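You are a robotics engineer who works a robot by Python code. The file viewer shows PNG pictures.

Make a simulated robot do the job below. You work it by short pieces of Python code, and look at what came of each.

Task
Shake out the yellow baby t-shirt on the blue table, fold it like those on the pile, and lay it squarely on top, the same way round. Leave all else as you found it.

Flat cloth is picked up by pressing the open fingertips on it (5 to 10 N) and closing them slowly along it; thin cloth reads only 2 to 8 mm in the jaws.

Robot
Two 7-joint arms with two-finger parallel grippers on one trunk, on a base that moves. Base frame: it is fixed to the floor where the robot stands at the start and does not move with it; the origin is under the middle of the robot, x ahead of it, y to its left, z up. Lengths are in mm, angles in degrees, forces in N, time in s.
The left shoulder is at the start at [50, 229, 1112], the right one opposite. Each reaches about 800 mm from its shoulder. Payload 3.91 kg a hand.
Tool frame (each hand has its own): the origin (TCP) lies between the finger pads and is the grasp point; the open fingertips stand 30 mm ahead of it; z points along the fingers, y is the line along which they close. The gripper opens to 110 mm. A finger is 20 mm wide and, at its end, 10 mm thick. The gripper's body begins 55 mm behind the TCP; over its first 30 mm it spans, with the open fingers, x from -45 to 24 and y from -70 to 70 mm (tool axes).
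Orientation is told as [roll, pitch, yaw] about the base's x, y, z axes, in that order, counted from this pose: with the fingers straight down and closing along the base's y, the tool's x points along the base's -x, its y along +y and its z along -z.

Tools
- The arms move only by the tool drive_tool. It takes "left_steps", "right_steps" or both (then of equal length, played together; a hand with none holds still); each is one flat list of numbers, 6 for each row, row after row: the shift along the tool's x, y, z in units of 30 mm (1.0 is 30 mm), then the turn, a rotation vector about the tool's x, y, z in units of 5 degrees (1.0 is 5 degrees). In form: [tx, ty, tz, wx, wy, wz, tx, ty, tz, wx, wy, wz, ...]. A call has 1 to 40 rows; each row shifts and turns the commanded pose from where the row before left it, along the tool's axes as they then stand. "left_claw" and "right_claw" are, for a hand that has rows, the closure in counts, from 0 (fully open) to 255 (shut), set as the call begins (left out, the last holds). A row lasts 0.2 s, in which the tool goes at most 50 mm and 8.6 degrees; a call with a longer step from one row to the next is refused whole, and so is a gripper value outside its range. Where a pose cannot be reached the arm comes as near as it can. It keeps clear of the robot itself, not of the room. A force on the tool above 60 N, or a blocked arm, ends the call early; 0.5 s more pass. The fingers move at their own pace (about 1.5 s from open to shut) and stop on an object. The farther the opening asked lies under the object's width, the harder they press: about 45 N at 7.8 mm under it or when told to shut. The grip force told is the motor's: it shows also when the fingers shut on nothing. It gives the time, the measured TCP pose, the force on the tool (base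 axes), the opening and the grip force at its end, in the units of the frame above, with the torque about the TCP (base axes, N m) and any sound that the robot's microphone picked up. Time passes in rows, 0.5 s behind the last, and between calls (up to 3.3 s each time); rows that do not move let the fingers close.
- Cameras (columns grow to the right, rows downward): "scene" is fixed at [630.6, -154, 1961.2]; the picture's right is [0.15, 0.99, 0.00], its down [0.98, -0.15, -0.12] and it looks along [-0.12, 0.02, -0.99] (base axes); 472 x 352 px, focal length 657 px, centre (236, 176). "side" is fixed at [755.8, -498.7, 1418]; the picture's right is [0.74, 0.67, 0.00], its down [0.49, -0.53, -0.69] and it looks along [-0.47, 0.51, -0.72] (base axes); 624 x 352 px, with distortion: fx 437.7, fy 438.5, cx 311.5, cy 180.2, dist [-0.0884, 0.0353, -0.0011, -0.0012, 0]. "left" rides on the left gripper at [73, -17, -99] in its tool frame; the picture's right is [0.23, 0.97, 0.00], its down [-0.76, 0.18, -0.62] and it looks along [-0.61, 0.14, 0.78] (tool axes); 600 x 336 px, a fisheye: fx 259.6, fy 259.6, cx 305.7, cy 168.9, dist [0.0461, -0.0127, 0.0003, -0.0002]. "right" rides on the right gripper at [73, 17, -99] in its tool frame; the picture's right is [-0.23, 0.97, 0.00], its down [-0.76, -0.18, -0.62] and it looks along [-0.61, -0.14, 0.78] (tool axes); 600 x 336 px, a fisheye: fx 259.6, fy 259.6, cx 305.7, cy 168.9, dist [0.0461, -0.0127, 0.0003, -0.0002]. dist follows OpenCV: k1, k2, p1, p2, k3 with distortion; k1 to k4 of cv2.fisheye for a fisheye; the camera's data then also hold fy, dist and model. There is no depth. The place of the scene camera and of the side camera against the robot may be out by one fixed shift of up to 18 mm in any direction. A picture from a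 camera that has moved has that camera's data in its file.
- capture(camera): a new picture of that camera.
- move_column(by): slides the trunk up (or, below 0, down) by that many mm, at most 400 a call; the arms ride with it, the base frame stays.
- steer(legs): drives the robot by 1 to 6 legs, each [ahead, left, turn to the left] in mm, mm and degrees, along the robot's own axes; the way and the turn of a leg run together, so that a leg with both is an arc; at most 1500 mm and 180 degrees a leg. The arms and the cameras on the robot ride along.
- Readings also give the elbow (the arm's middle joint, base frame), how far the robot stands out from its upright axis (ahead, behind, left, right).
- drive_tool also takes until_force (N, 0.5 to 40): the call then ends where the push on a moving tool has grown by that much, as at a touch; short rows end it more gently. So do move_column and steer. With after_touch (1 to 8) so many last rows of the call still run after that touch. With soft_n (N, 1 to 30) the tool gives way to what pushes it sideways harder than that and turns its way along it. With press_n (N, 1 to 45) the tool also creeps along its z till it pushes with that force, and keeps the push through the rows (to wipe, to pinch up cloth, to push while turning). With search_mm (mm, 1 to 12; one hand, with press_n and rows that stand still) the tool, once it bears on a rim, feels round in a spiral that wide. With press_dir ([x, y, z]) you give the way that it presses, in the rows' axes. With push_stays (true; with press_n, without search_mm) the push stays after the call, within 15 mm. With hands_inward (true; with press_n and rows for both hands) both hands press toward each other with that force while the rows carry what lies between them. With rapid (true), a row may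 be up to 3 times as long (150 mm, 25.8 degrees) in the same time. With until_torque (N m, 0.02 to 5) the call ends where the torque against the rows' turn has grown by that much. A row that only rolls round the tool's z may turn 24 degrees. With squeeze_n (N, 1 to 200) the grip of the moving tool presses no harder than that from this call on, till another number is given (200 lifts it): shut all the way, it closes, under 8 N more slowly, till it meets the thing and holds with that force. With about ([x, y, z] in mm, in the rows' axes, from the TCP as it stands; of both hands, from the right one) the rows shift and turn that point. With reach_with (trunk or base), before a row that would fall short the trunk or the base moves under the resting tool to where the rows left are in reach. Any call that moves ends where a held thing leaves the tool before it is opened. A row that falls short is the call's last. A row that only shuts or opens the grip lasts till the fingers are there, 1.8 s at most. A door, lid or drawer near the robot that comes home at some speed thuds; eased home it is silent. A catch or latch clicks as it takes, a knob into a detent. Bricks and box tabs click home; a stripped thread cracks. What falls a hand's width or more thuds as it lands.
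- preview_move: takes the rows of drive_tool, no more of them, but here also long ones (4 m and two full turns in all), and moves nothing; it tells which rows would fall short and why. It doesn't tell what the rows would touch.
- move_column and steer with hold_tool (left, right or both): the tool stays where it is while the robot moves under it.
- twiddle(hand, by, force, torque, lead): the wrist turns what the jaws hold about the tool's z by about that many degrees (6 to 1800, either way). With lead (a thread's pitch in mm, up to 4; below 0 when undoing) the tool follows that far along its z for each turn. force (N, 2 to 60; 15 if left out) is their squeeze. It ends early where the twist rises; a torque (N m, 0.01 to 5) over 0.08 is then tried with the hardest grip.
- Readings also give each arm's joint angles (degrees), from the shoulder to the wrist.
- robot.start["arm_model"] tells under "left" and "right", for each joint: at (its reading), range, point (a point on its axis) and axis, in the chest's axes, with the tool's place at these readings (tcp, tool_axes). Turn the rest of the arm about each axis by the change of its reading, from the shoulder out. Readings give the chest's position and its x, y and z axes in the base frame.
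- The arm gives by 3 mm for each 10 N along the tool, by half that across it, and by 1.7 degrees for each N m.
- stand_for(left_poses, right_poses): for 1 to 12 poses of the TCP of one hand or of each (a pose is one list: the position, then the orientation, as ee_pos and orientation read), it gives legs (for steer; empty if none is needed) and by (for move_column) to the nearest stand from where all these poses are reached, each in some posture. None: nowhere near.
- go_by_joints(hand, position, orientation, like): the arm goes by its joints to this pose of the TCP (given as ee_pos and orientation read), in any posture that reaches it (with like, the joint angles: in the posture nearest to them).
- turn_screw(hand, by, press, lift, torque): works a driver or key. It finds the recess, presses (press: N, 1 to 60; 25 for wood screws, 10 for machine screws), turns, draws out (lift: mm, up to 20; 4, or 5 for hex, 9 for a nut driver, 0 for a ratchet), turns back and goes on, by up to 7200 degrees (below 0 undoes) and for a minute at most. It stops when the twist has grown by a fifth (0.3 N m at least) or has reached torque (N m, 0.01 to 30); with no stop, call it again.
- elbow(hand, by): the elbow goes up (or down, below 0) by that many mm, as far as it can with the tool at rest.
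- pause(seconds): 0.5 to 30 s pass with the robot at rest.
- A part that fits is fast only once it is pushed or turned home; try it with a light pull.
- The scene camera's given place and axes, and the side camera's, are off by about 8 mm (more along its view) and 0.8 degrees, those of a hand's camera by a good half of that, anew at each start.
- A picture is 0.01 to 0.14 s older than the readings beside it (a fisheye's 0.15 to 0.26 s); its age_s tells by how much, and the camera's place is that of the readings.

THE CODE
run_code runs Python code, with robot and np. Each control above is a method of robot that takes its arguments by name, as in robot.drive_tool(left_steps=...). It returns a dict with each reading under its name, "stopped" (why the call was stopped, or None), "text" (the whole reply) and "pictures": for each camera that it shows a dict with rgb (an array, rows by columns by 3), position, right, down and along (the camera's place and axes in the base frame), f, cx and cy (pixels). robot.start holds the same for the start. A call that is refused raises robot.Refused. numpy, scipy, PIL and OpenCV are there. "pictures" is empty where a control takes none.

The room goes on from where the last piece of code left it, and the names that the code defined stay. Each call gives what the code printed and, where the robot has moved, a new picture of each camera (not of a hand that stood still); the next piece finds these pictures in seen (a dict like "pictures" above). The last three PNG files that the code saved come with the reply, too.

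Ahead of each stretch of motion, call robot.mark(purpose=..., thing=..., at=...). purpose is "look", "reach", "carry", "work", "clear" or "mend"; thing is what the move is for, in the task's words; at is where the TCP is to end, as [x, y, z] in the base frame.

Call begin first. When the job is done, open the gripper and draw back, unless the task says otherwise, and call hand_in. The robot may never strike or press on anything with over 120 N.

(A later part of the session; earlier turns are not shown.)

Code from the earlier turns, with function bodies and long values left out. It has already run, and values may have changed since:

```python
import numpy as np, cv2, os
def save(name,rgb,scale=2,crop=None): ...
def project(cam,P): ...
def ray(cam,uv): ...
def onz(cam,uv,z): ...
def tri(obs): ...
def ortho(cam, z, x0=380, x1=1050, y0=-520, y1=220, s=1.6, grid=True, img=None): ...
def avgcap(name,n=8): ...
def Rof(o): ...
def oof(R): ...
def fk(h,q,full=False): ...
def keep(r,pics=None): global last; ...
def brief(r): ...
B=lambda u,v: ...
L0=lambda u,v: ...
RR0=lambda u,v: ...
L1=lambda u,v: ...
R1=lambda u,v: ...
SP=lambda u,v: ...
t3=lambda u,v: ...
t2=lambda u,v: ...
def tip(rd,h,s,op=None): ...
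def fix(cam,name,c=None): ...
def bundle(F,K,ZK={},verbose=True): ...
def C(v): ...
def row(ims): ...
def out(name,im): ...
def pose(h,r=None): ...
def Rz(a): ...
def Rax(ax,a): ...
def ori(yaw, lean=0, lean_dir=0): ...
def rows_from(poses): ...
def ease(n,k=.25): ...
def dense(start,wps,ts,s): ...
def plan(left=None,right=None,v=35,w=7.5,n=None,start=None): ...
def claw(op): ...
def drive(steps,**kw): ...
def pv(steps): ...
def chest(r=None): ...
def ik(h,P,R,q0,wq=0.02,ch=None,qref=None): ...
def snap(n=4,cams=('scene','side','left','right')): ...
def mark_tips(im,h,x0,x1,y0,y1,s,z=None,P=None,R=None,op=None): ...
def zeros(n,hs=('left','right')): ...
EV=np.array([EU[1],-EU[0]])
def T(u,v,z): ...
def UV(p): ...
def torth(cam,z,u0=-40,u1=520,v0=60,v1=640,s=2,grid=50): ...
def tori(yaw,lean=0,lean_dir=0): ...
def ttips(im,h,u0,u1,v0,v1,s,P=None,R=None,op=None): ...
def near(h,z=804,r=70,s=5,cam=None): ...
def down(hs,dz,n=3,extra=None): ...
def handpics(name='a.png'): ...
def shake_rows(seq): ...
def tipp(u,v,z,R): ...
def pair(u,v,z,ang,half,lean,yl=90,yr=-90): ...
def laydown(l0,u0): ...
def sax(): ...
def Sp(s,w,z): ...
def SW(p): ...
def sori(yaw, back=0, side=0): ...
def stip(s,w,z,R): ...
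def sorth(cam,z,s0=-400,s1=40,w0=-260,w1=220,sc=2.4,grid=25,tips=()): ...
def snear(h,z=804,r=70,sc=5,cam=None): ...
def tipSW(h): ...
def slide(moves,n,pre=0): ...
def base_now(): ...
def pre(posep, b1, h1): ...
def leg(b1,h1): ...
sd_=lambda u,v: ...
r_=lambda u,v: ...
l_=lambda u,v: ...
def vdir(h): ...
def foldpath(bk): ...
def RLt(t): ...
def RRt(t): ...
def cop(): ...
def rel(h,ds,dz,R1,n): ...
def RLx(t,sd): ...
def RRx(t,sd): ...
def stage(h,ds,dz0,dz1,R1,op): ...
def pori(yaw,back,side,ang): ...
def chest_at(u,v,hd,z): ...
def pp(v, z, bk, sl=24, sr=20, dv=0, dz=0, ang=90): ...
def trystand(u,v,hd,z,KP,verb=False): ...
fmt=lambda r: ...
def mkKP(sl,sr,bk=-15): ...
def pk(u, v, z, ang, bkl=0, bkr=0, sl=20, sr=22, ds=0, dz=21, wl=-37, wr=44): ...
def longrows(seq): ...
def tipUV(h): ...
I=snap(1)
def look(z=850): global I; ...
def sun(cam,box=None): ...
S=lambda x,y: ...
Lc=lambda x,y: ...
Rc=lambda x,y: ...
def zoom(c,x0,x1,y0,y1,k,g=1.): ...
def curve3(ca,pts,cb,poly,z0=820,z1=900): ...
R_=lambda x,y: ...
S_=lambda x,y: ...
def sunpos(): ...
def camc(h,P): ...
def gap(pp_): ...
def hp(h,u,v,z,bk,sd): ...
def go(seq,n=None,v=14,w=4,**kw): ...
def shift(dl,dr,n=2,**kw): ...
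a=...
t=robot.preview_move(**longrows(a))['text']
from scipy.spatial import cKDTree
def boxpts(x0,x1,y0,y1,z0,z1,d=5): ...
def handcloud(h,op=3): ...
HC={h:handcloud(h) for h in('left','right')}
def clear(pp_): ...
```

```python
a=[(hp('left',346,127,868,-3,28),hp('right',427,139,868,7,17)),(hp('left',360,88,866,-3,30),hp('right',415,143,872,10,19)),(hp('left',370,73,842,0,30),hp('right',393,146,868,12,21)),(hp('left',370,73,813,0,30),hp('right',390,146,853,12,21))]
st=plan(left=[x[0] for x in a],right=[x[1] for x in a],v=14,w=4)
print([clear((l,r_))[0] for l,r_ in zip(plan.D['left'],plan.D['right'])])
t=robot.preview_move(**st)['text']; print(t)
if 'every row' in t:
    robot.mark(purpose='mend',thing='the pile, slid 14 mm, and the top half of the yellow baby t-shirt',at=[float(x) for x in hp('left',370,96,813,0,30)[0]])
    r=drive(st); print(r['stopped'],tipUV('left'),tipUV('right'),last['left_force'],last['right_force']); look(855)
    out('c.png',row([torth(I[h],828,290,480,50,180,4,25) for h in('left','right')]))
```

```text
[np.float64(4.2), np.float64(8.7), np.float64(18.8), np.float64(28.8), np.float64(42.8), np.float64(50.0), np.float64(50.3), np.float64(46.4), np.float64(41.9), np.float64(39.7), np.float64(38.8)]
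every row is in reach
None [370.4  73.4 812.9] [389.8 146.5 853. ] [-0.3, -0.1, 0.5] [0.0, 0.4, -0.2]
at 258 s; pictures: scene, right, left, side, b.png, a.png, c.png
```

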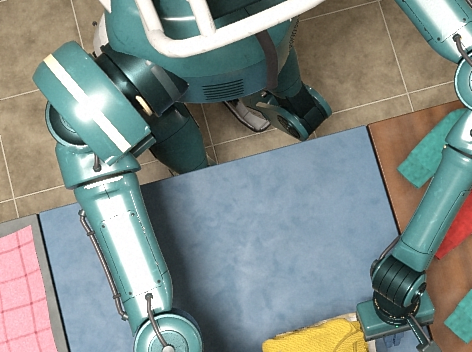

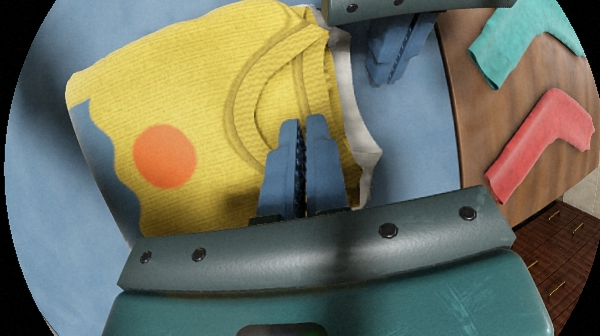

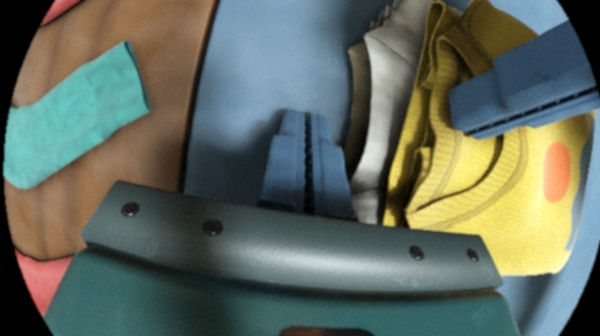

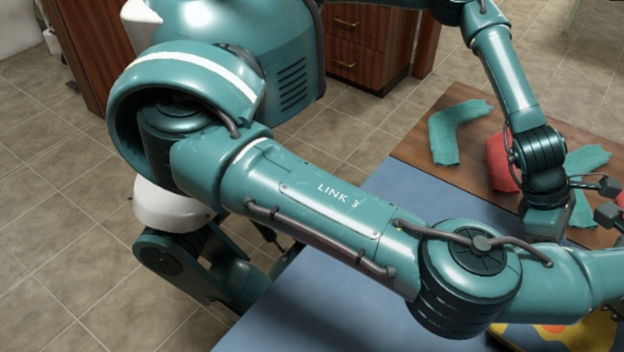

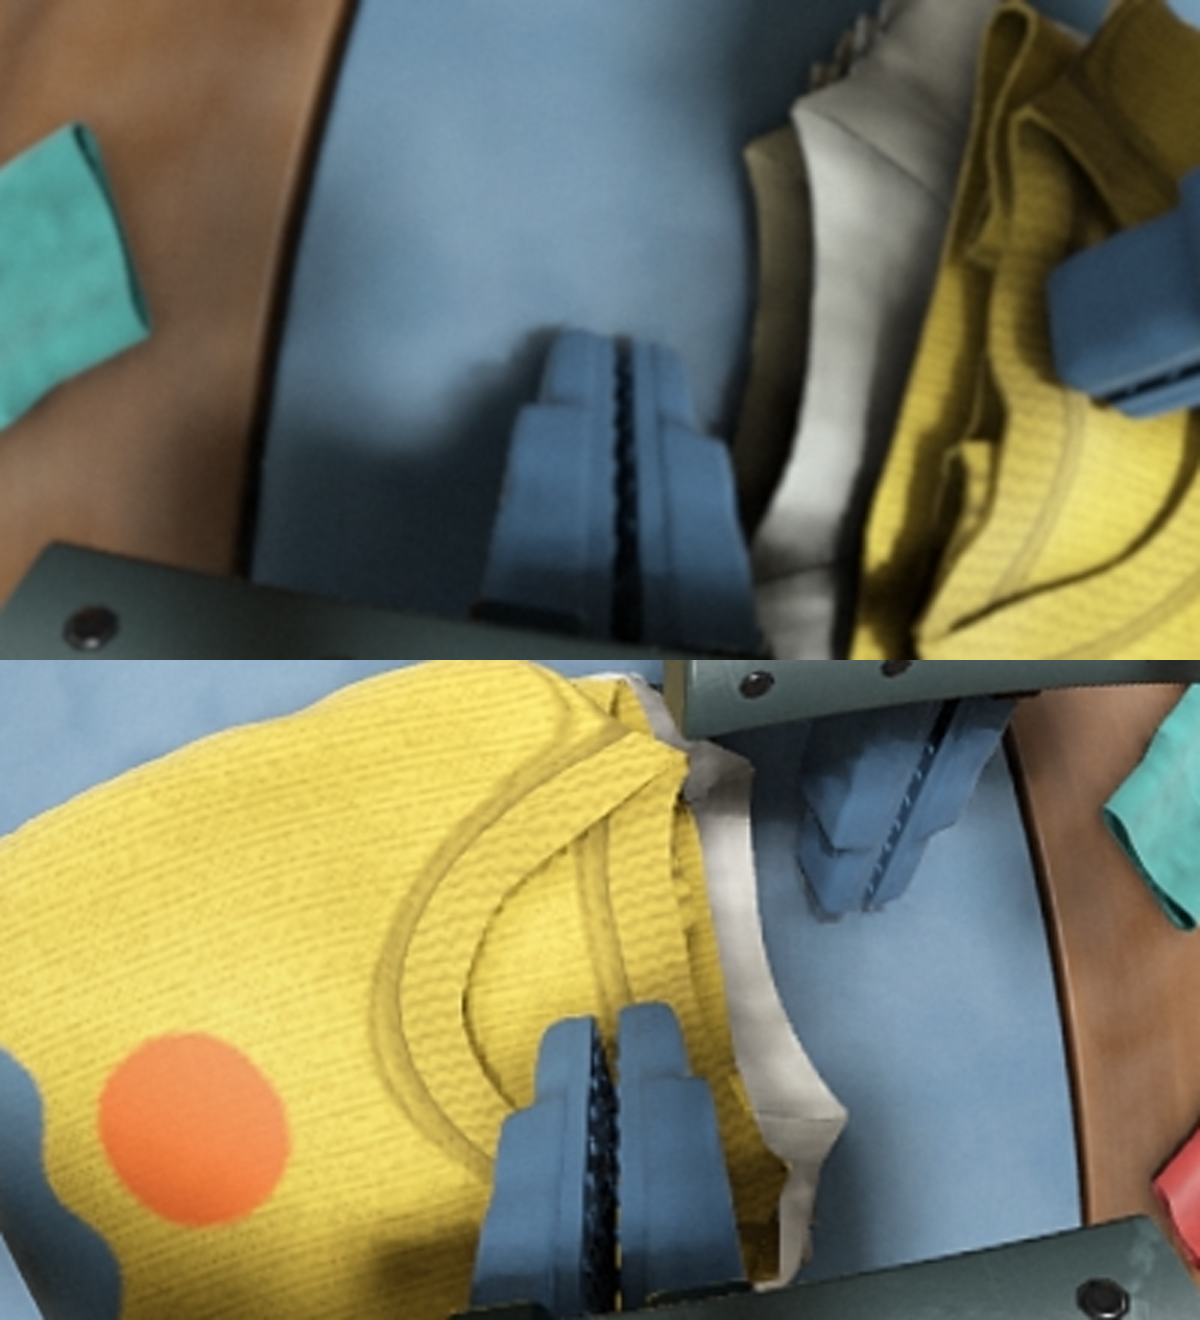

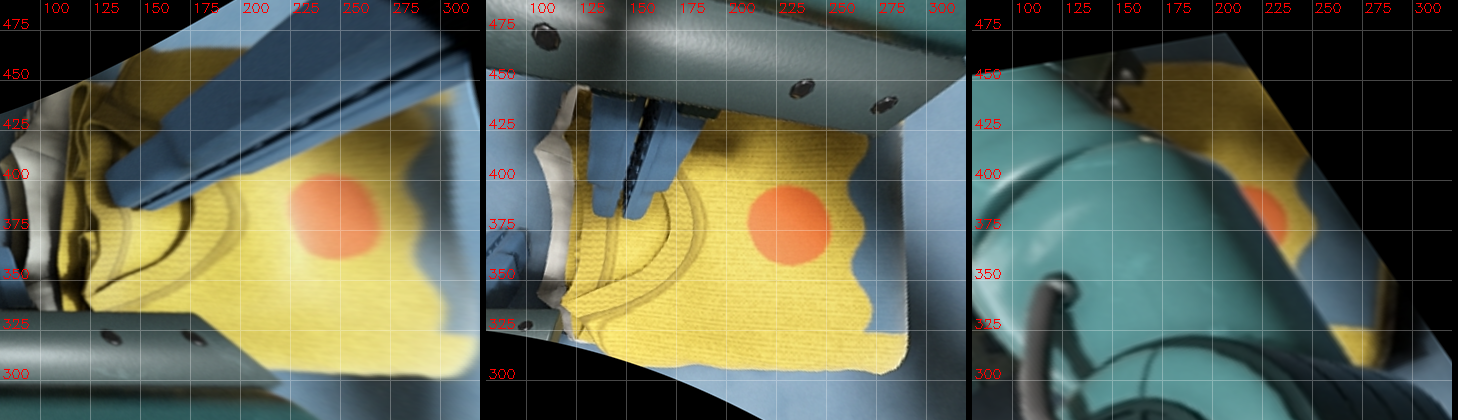

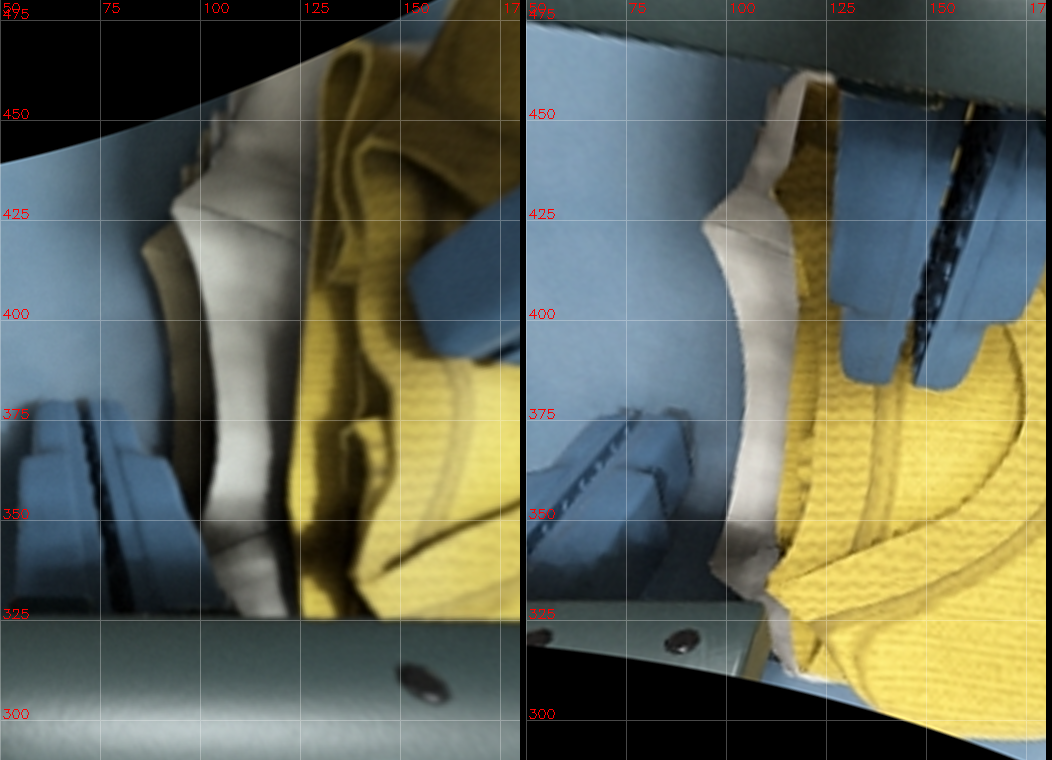

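```python
shift((0,3,0),(0,0,-5),2)
f=last['right_force'][2]
if f<1.2:
    shift((0,1,0),(0,0,-min(3.5,(1.8-f)*1.7)),1)
look(855); out('c.png',row([torth(I[h],828,290,480,50,180,4,25) for h in('left','right')]))
```

```text
None [370.7  76.  813.2] [390.3 146.3 849.4] [0.1, -0.2, 0.3] [-0.4, 0.6, 1.9]
at 258 s; pictures: scene, right, side, b.png, a.png, c.png
```

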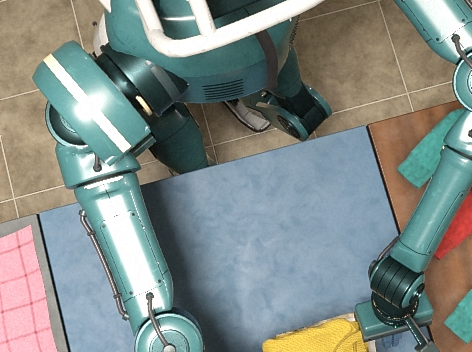

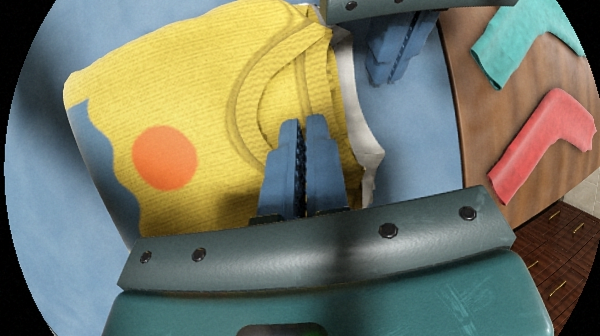

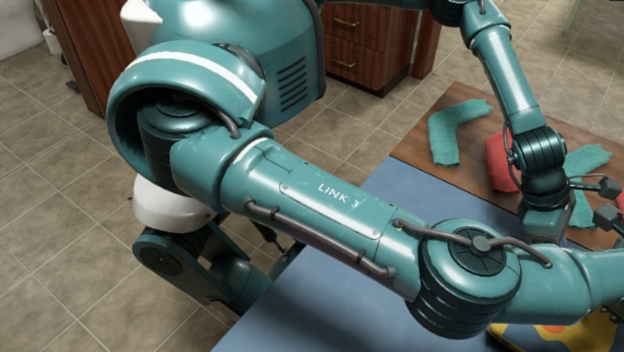

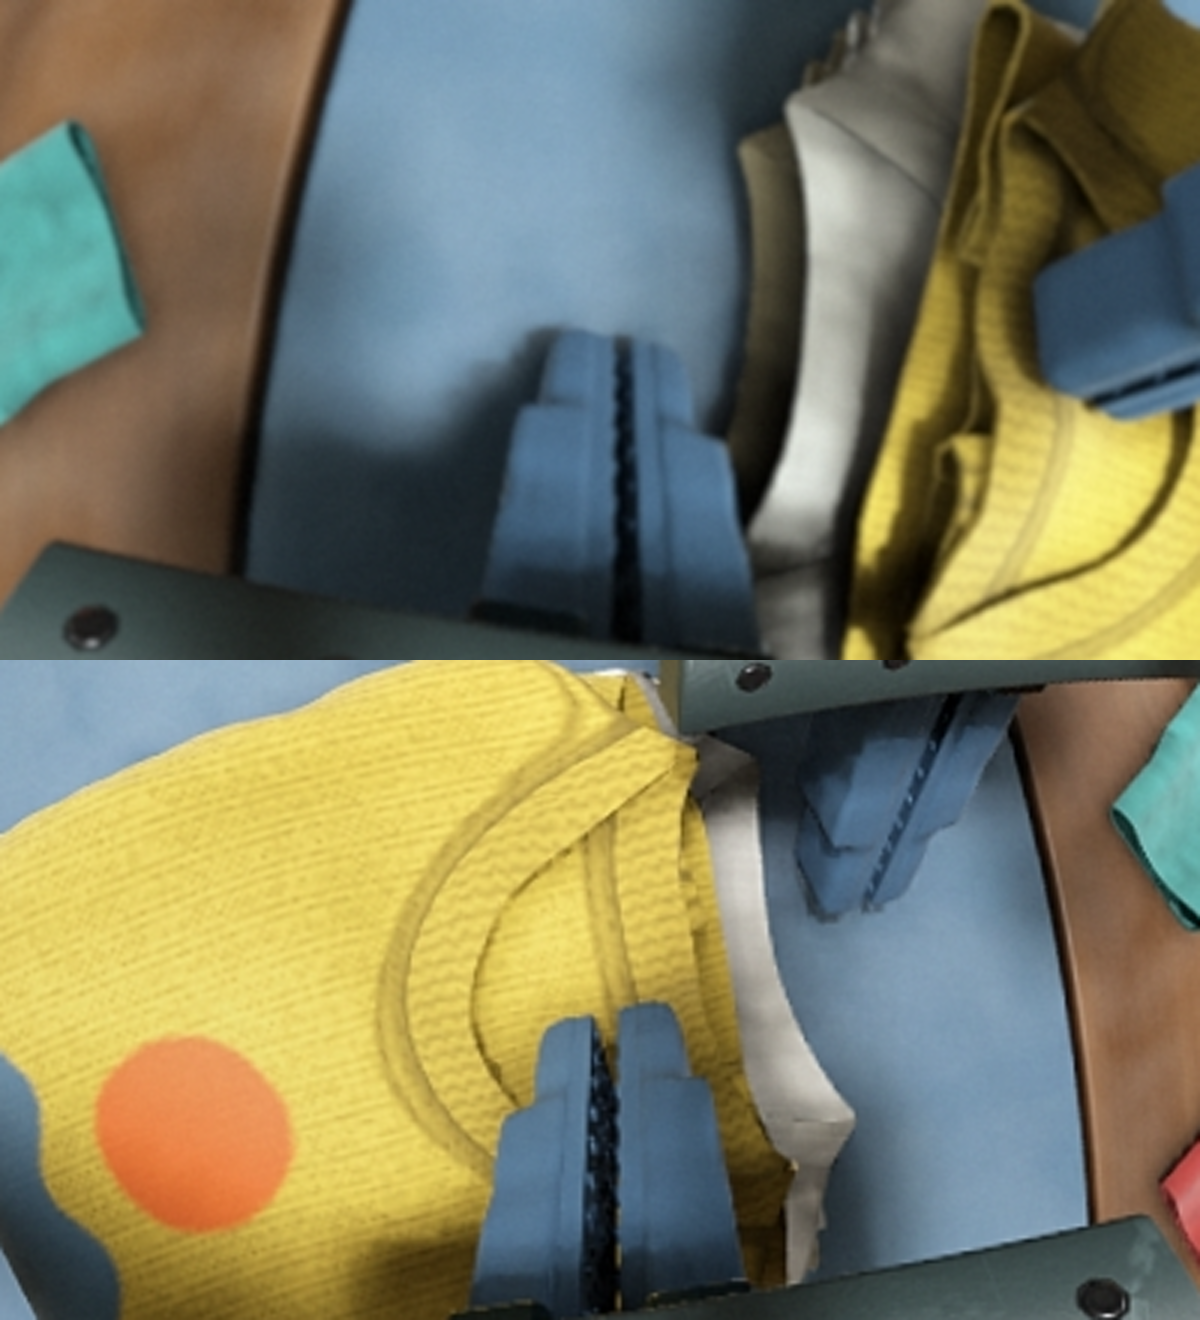

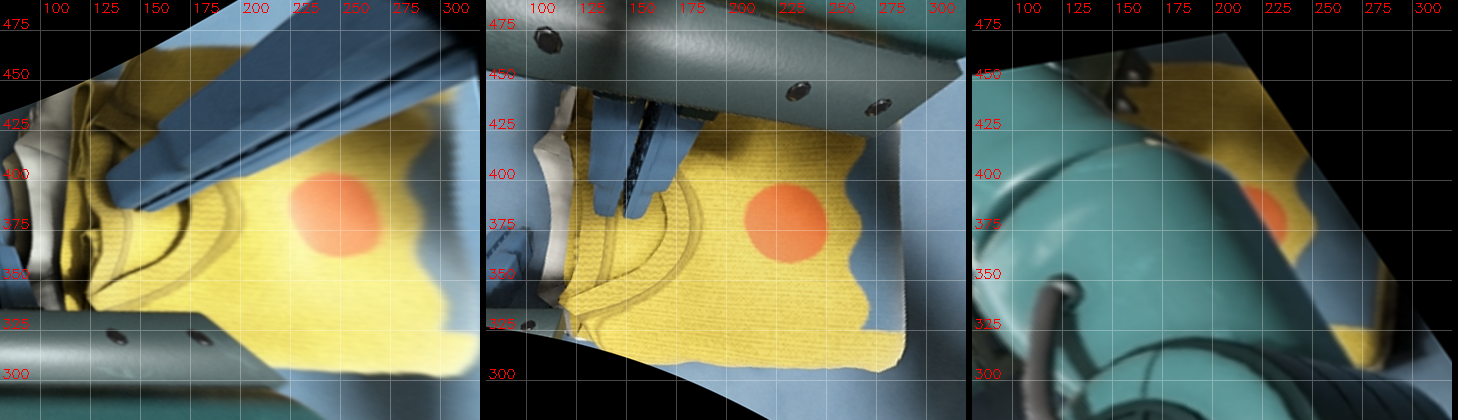

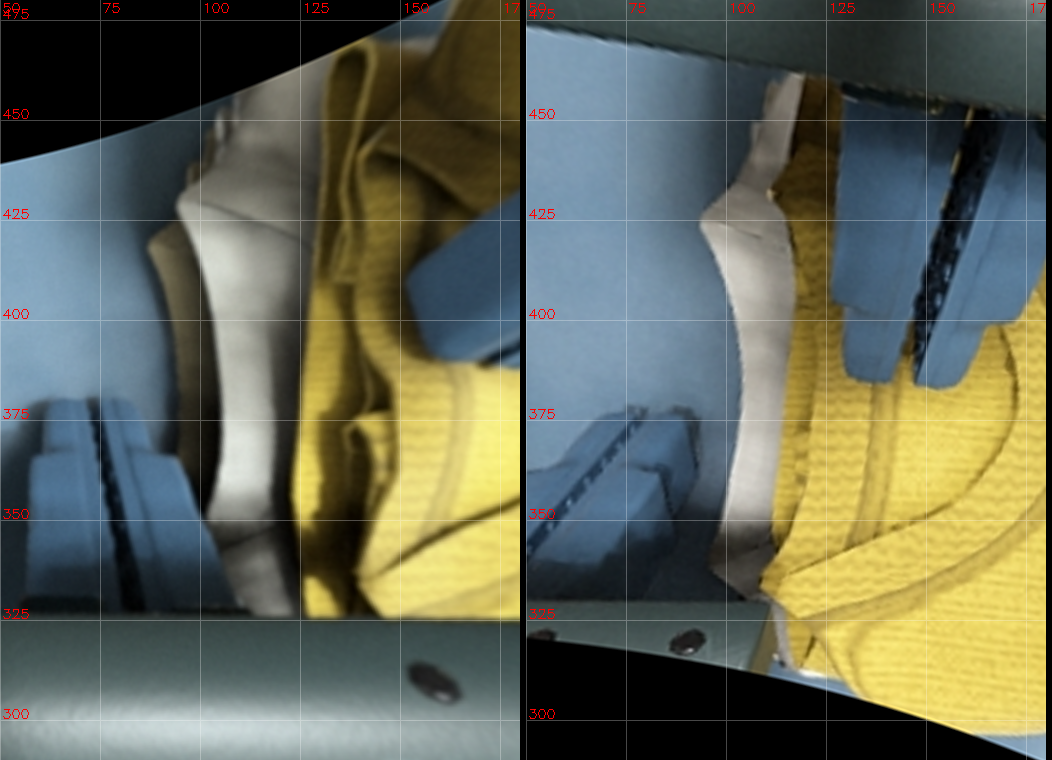

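```python
import inspect
print(tipUV('left'),tipUV('right'))
look(850)
```

```text
[370.7  76.  813.2] [390.3 146.3 849.4]
at 258 s; pictures: b.png, a.png, c.png
```

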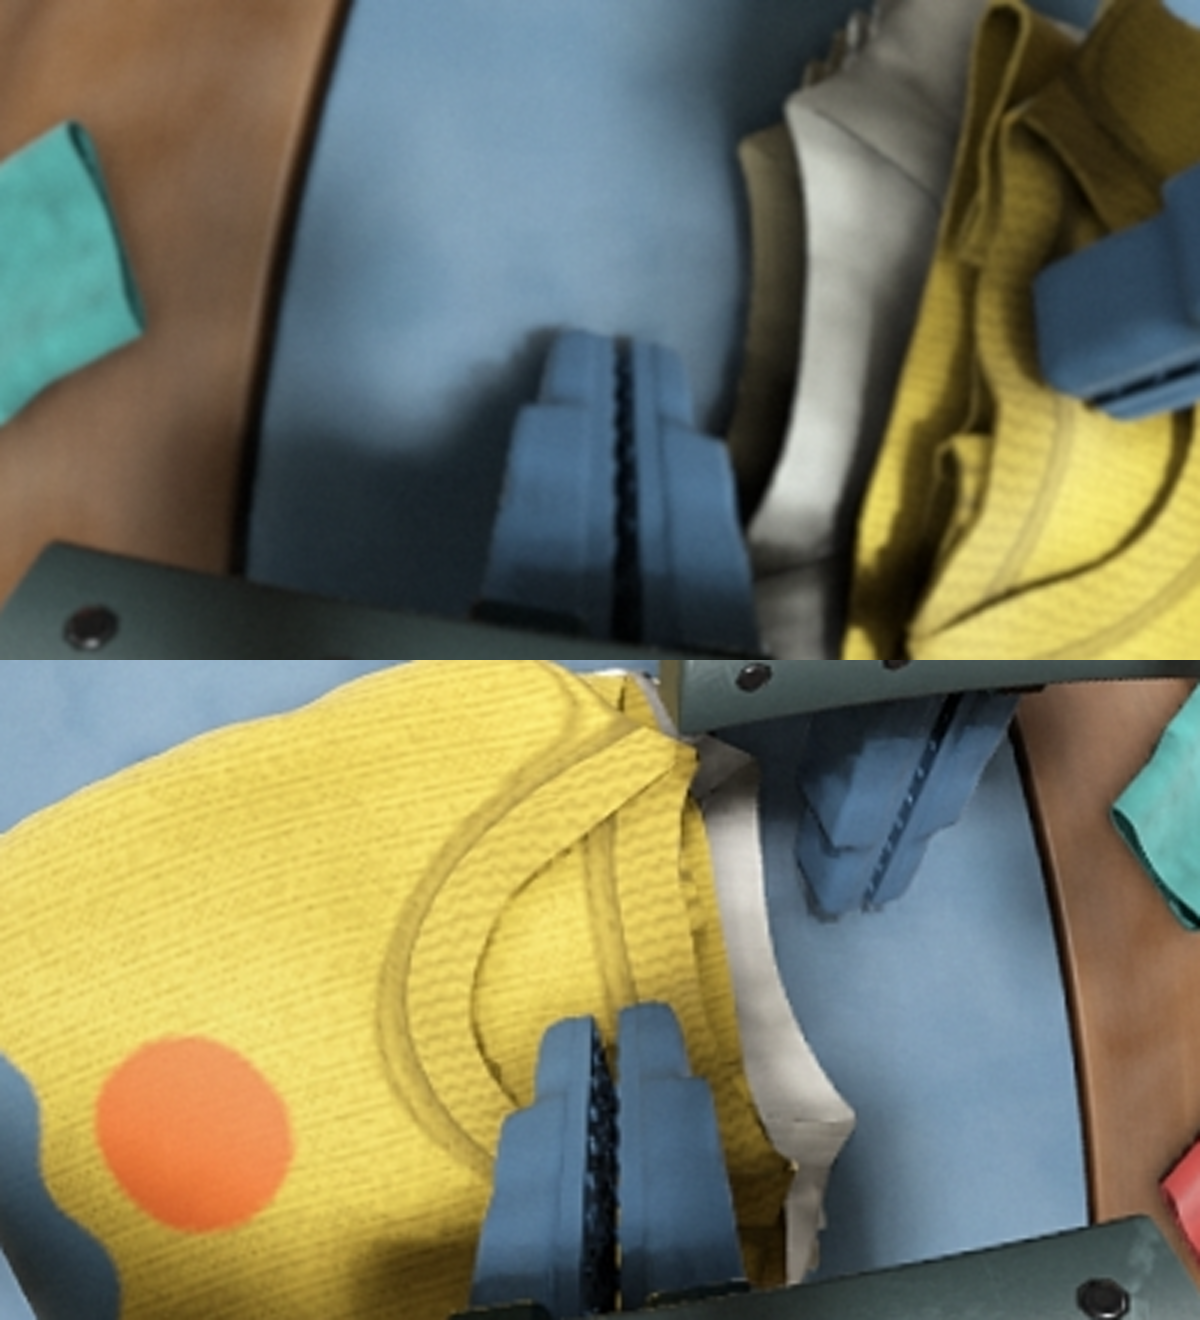

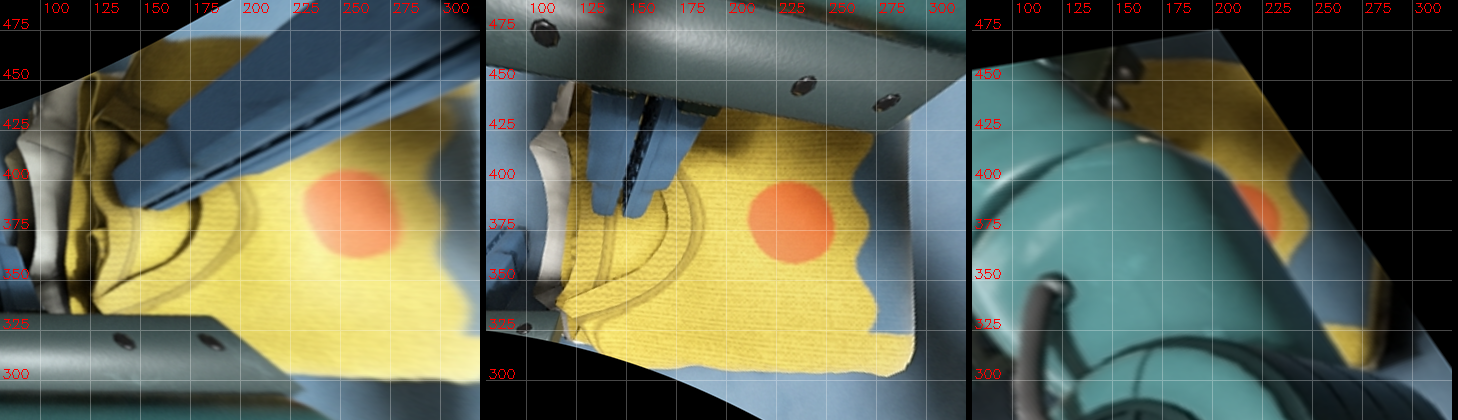

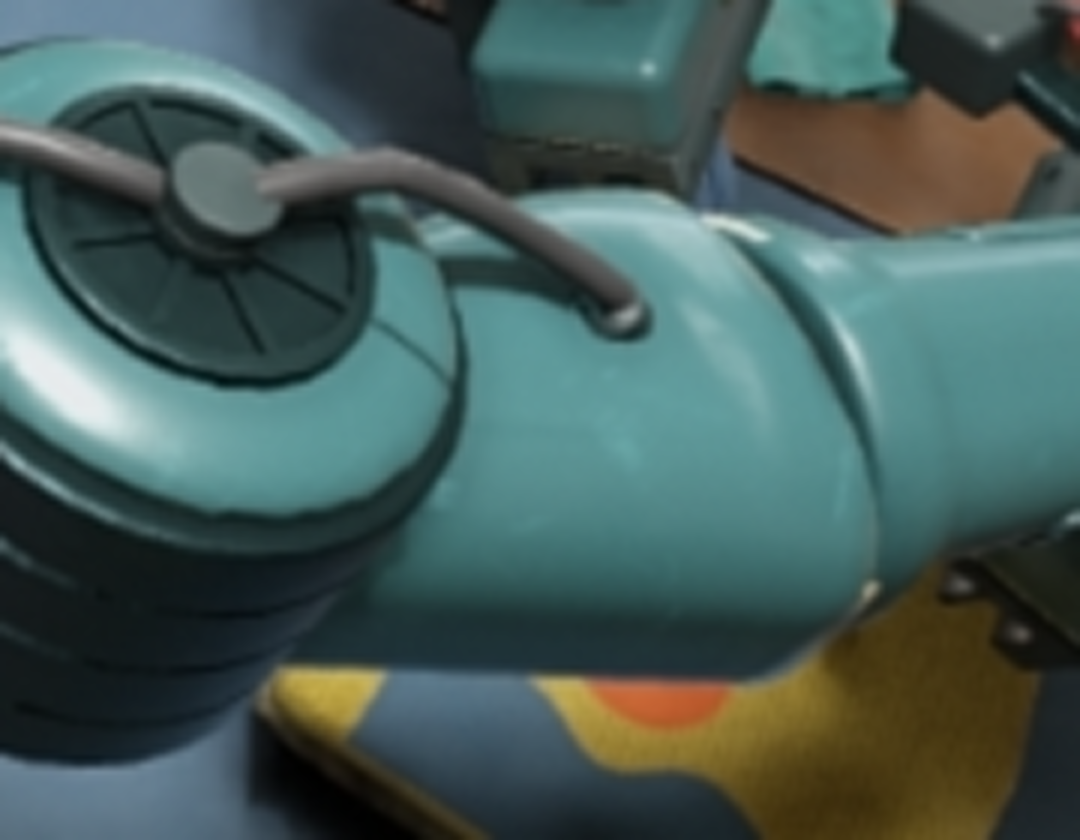

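```python
robot.mark(purpose='mend',thing='pile (back to its place) under the yellow t-shirt',at=[float(x) for x in pose('left')[0]+np.r_[13*EV,0]])
I0=I
shift((0,13,0),(0,-4,0),n=4)
look(850)
```

```text
None [369.7  88.  813.1] [390.7 142.8 848.9] [-0.8, 2.9, 1.8] [0.3, -0.9, 2.1]
at 260 s; pictures: scene, right, left, side, b.png, a.png, c.png
```

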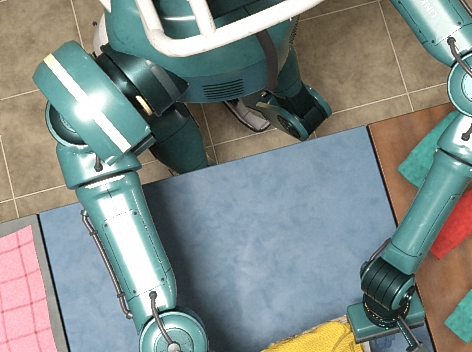

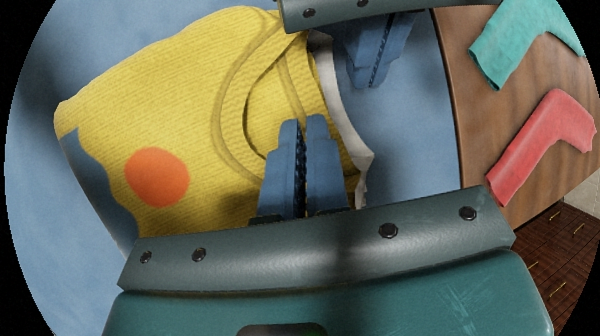

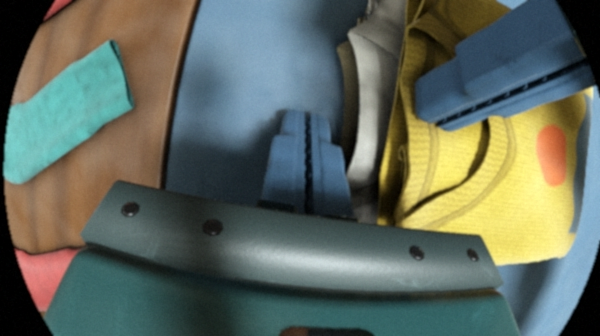

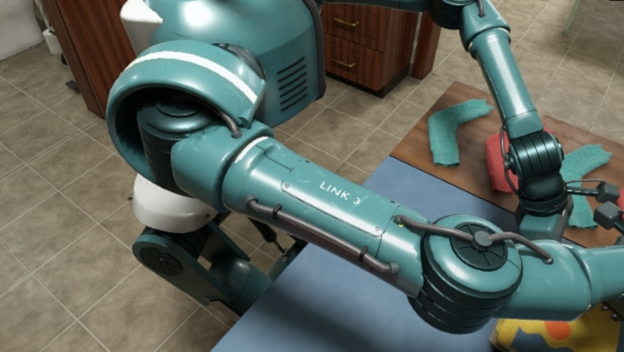

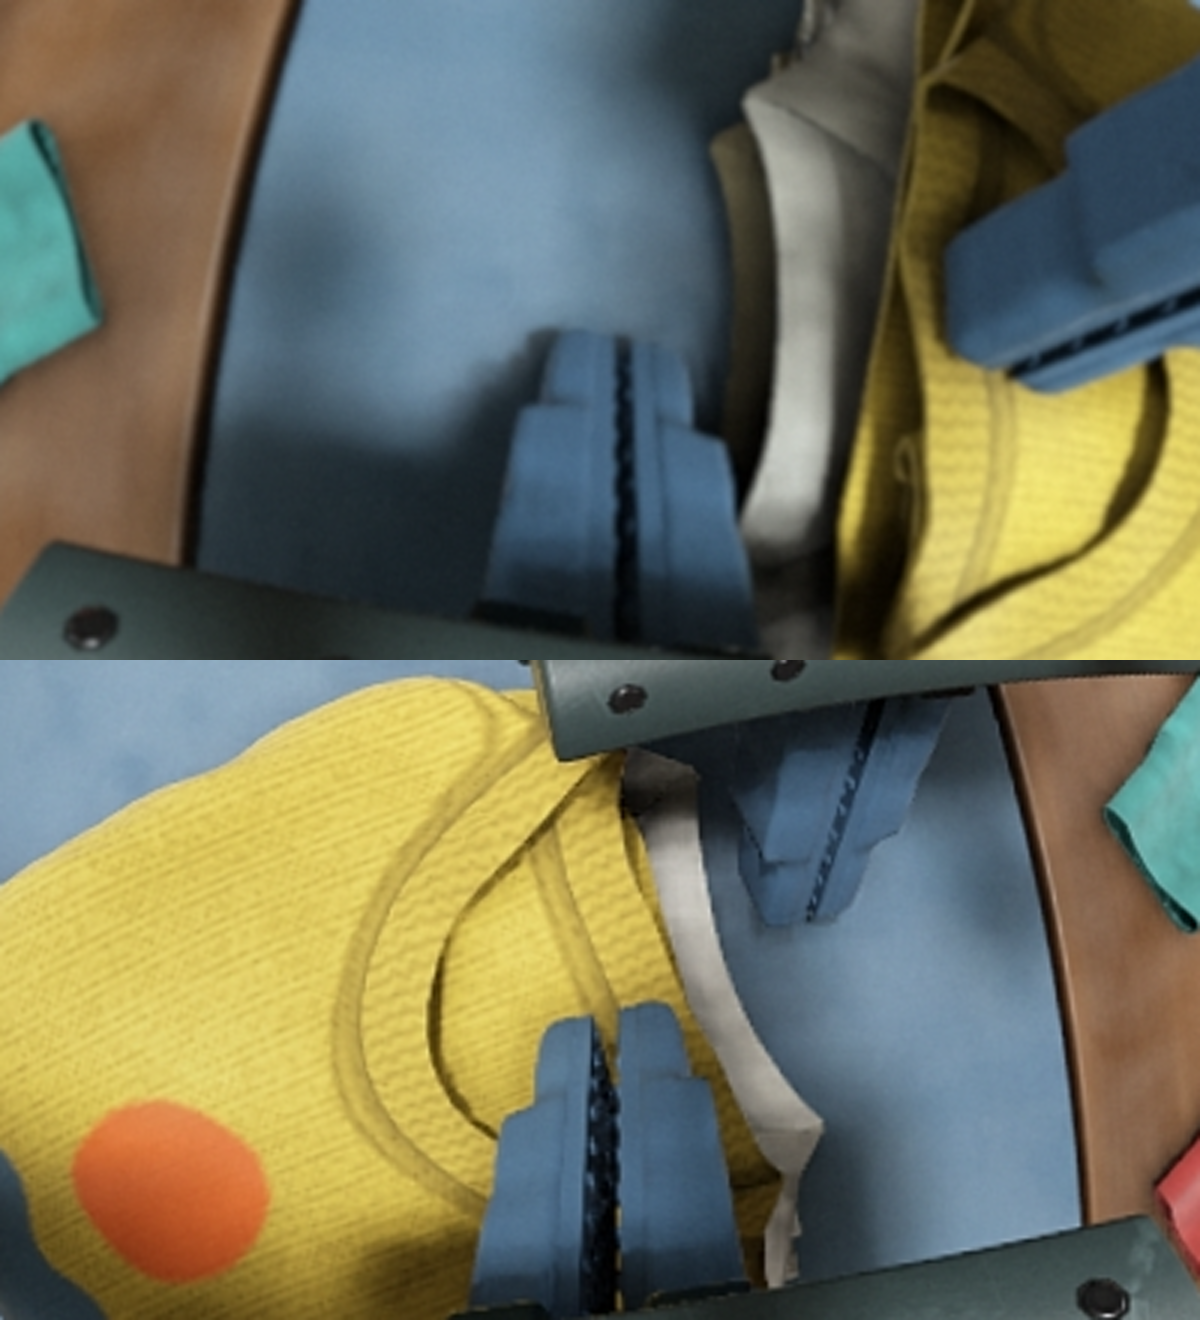

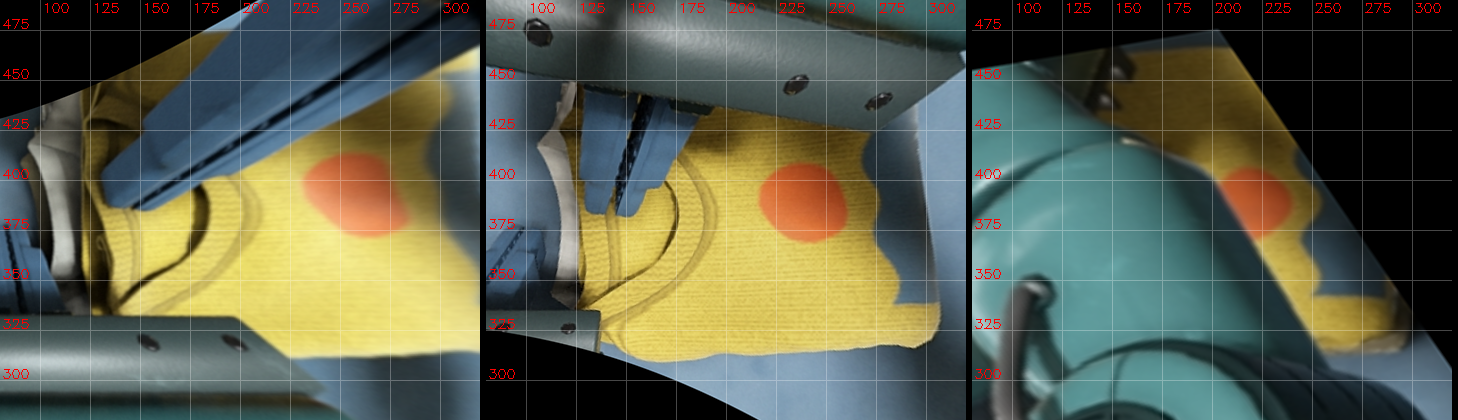

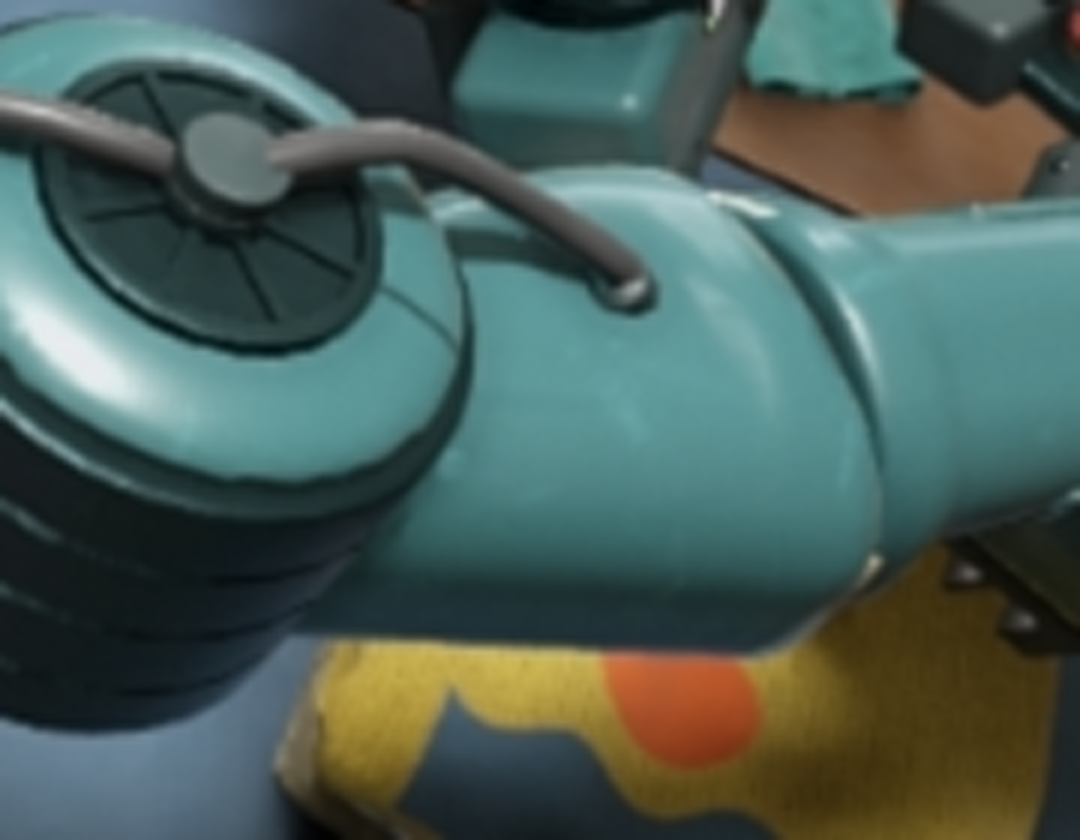

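```python
I=snap(6)
def big(cam,x0,x1,y0,y1,s):
    im=cv2.resize(cam['rgb'][y0:y1,x0:x1],None,fx=s,fy=s,interpolation=cv2.INTER_CUBIC).copy()
    for x in range((x0//10+1)*10,x1,10):
        cv2.line(im,(int((x-x0)*s),0),(int((x-x0)*s),6),(255,0,0),1)
        if x%20==0: cv2.putText(im,str(x),(int((x-x0)*s)-12,18),0,.4,(255,0,0),1)
    for y in range((y0//10+1)*10,y1,10):
        cv2.line(im,(0,int((y-y0)*s)),(6,int((y-y0)*s)),(255,0,0),1)
        if y%20==0: cv2.putText(im,str(y),(8,int((y-y0)*s)+4),0,.4,(255,0,0),1)
    return im
out('a.png',big(I['left'],300,600,0,280,4))
out('b.png',big(I['right'],30,400,0,270,3.5))
out('c.png',row([torth(I['scene'],850,240,380,80,340,3,25),torth(I0['scene'],850,240,380,80,340,3,25)]))
```

```text
at 260 s; pictures: a.png, b.png, c.png
```

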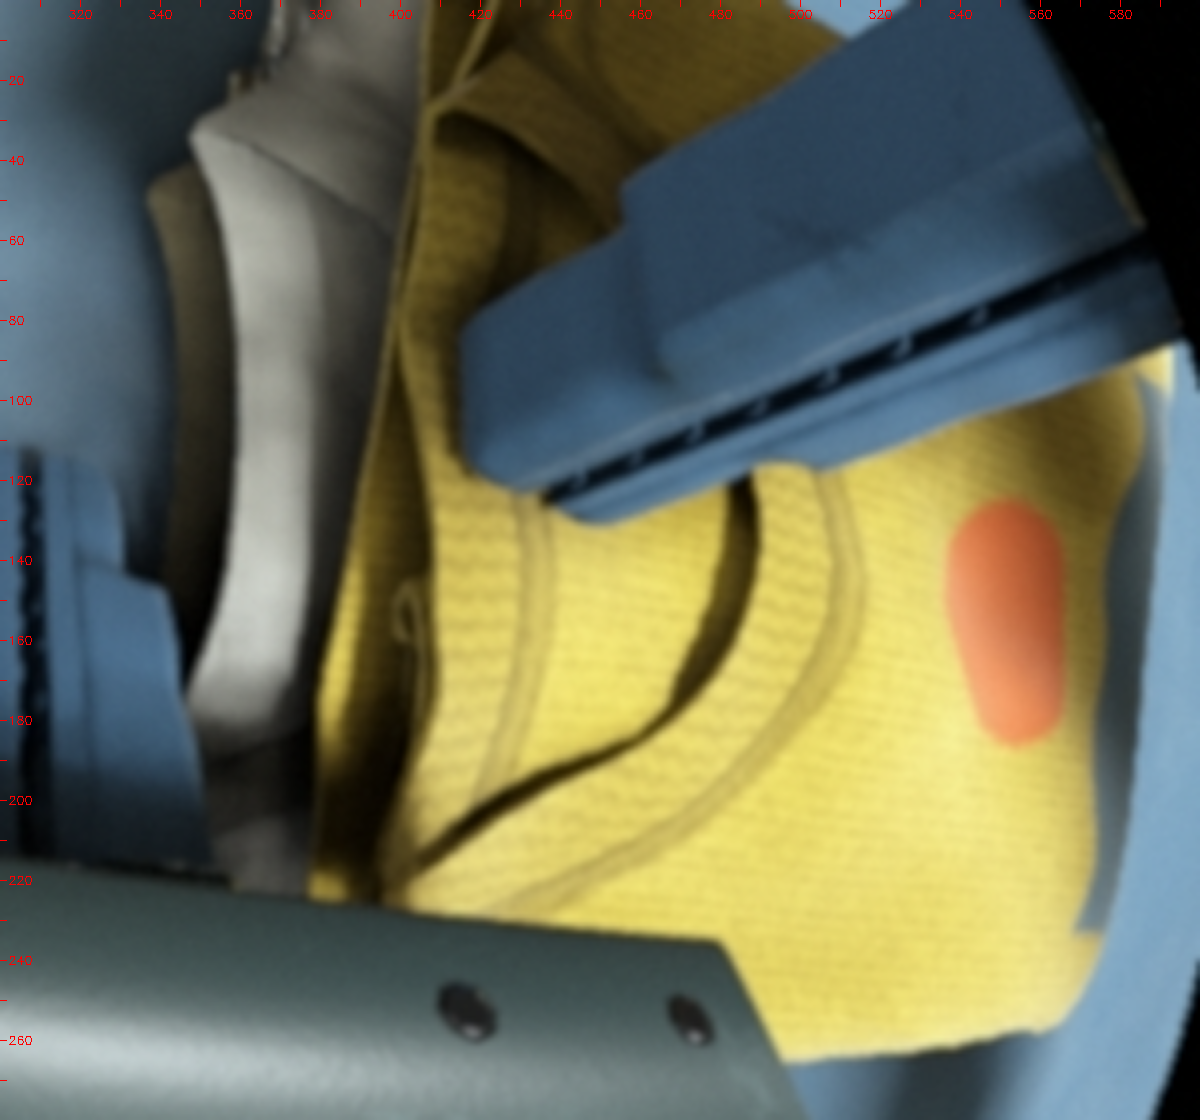

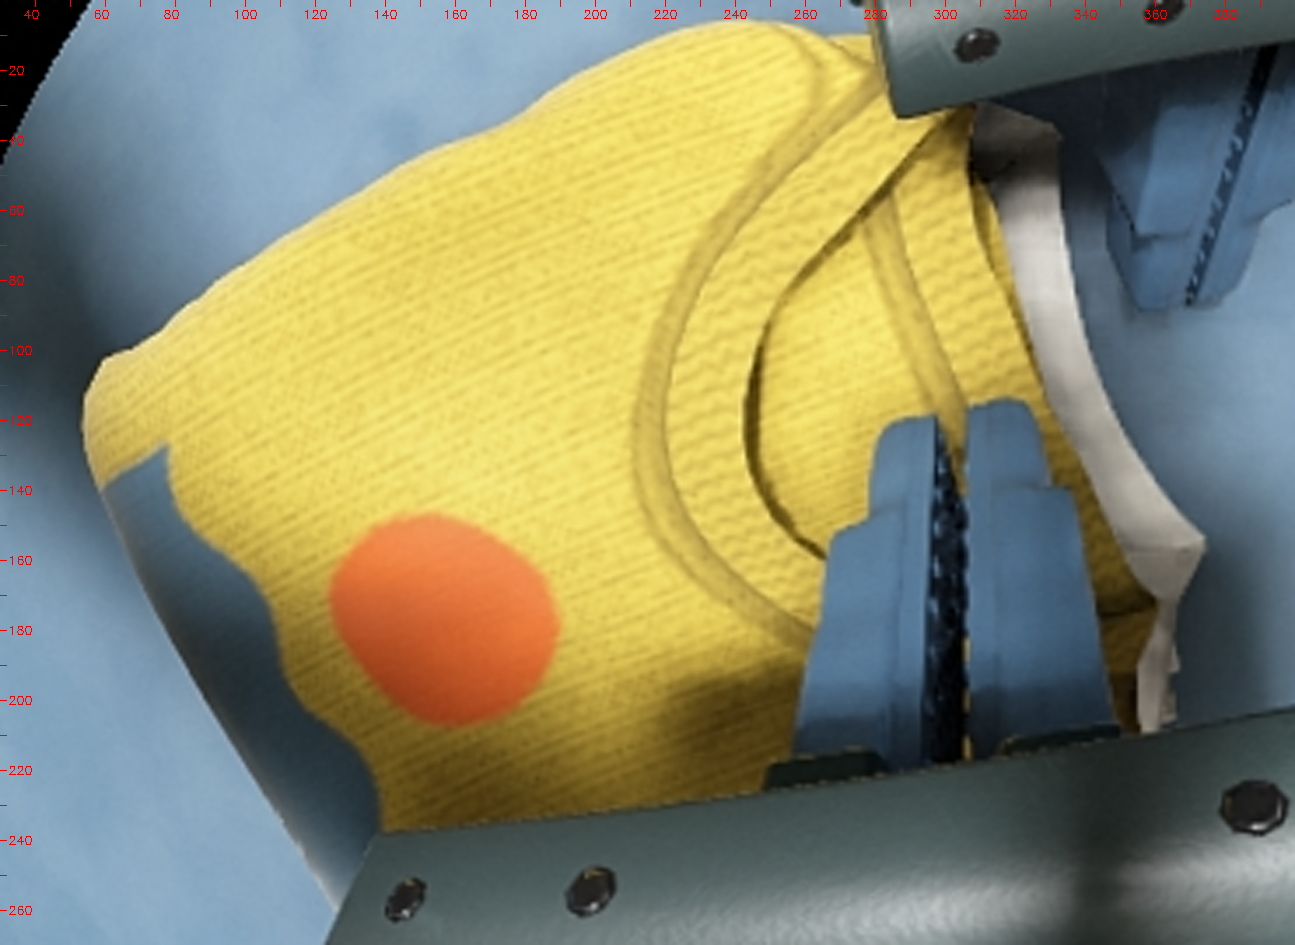

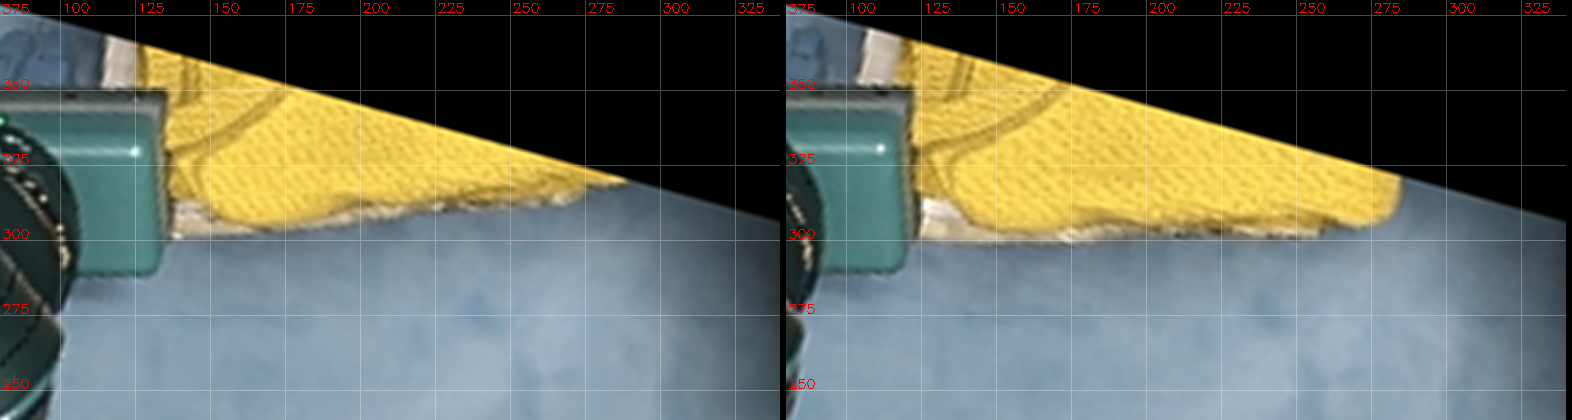

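```python
def t2(name,l,r):
    P,e=tri([(I['left'],np.array(l,float)),(I['right'],np.array(r,float))]); print(name,UV(P),e)
t2('white far tip',(348,33),(374,156))
t2('yellow far tip',(408,28),(358,174))
t2('white near tip',(347,176),(332,38))
t2('yellow near tip',(400,221),(305,29))
t2('yellow front neck',(490,132),(243,122))
t2('yellow front neck outer',(515,145),(211,125))
t2('wave corner',(568,232),(77,127))
sunpos()
for n_,uv in (('white back neck',(359,105)),('white back neck seam',(378,105)),('hem',(394,105)),('yellow back neck',(408,135))):
    print(n_,[UV(onz(I['left'],np.array(uv,float),z)) for z in (835,840,845,850)])
print(last['left_force'],last['right_force'], last['left_torque'],last['right_torque'])
```

```text
white far tip [426.1  98.5 827.3] [array([-0.1,  1.6]), array([0.6, 1.1])]
yellow far tip [424.5 119.8 856.3] [array([-0.3,  2.6]), array([1. , 1.8])]
white near tip [346.6 109.6 838.8] [array([-1.2, 10.3]), array([2.5, 8. ])]
yellow near tip [339.  129.2 865.2] [array([-0.6,  2.4]), array([0.4, 2. ])]
yellow front neck [381.4 171.7 863.5] [array([-1. , 14.7]), array([ 6.7, 12.2])]
yellow front neck outer [378.  186.4 869.4] [array([-1. , 15.7]), array([ 7.8, 13.7])]
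wave corner [344.2 261.5 876. ] [array([-0.3,  1.6]), array([0.7, 1.8])]
Traceback (most recent call last):
  File "code123", line 10, in <module>
    sunpos()
    ~~~~~~^^
  File "code108", line 6, in sunpos
    o=[(I['left'],sun(I['left'],(0,170,315,520))[0]),(I['right'],sun(I['right'],(30,190,60,240))[0]),(I['side'],sun(I['side'],(280,352,510,600))[0])]
                  ~~~^^^^^^^^^^^^^^^^^^^^^^^^^^^
  File "code100", line 4, in sun
    n,lab,stt,c=cv2.connectedComponentsWithStats(m.astype(np.uint8)); k=1+np.argmax(stt[1:,4]); return c[k]+.5,stt[k,4]
                                                                          ~~~~~~~~~^^^^^^^^^^^
ValueError: attempt to get argmax of an empty sequence
at 260 s; pictures: none, as the robot has not moved
```

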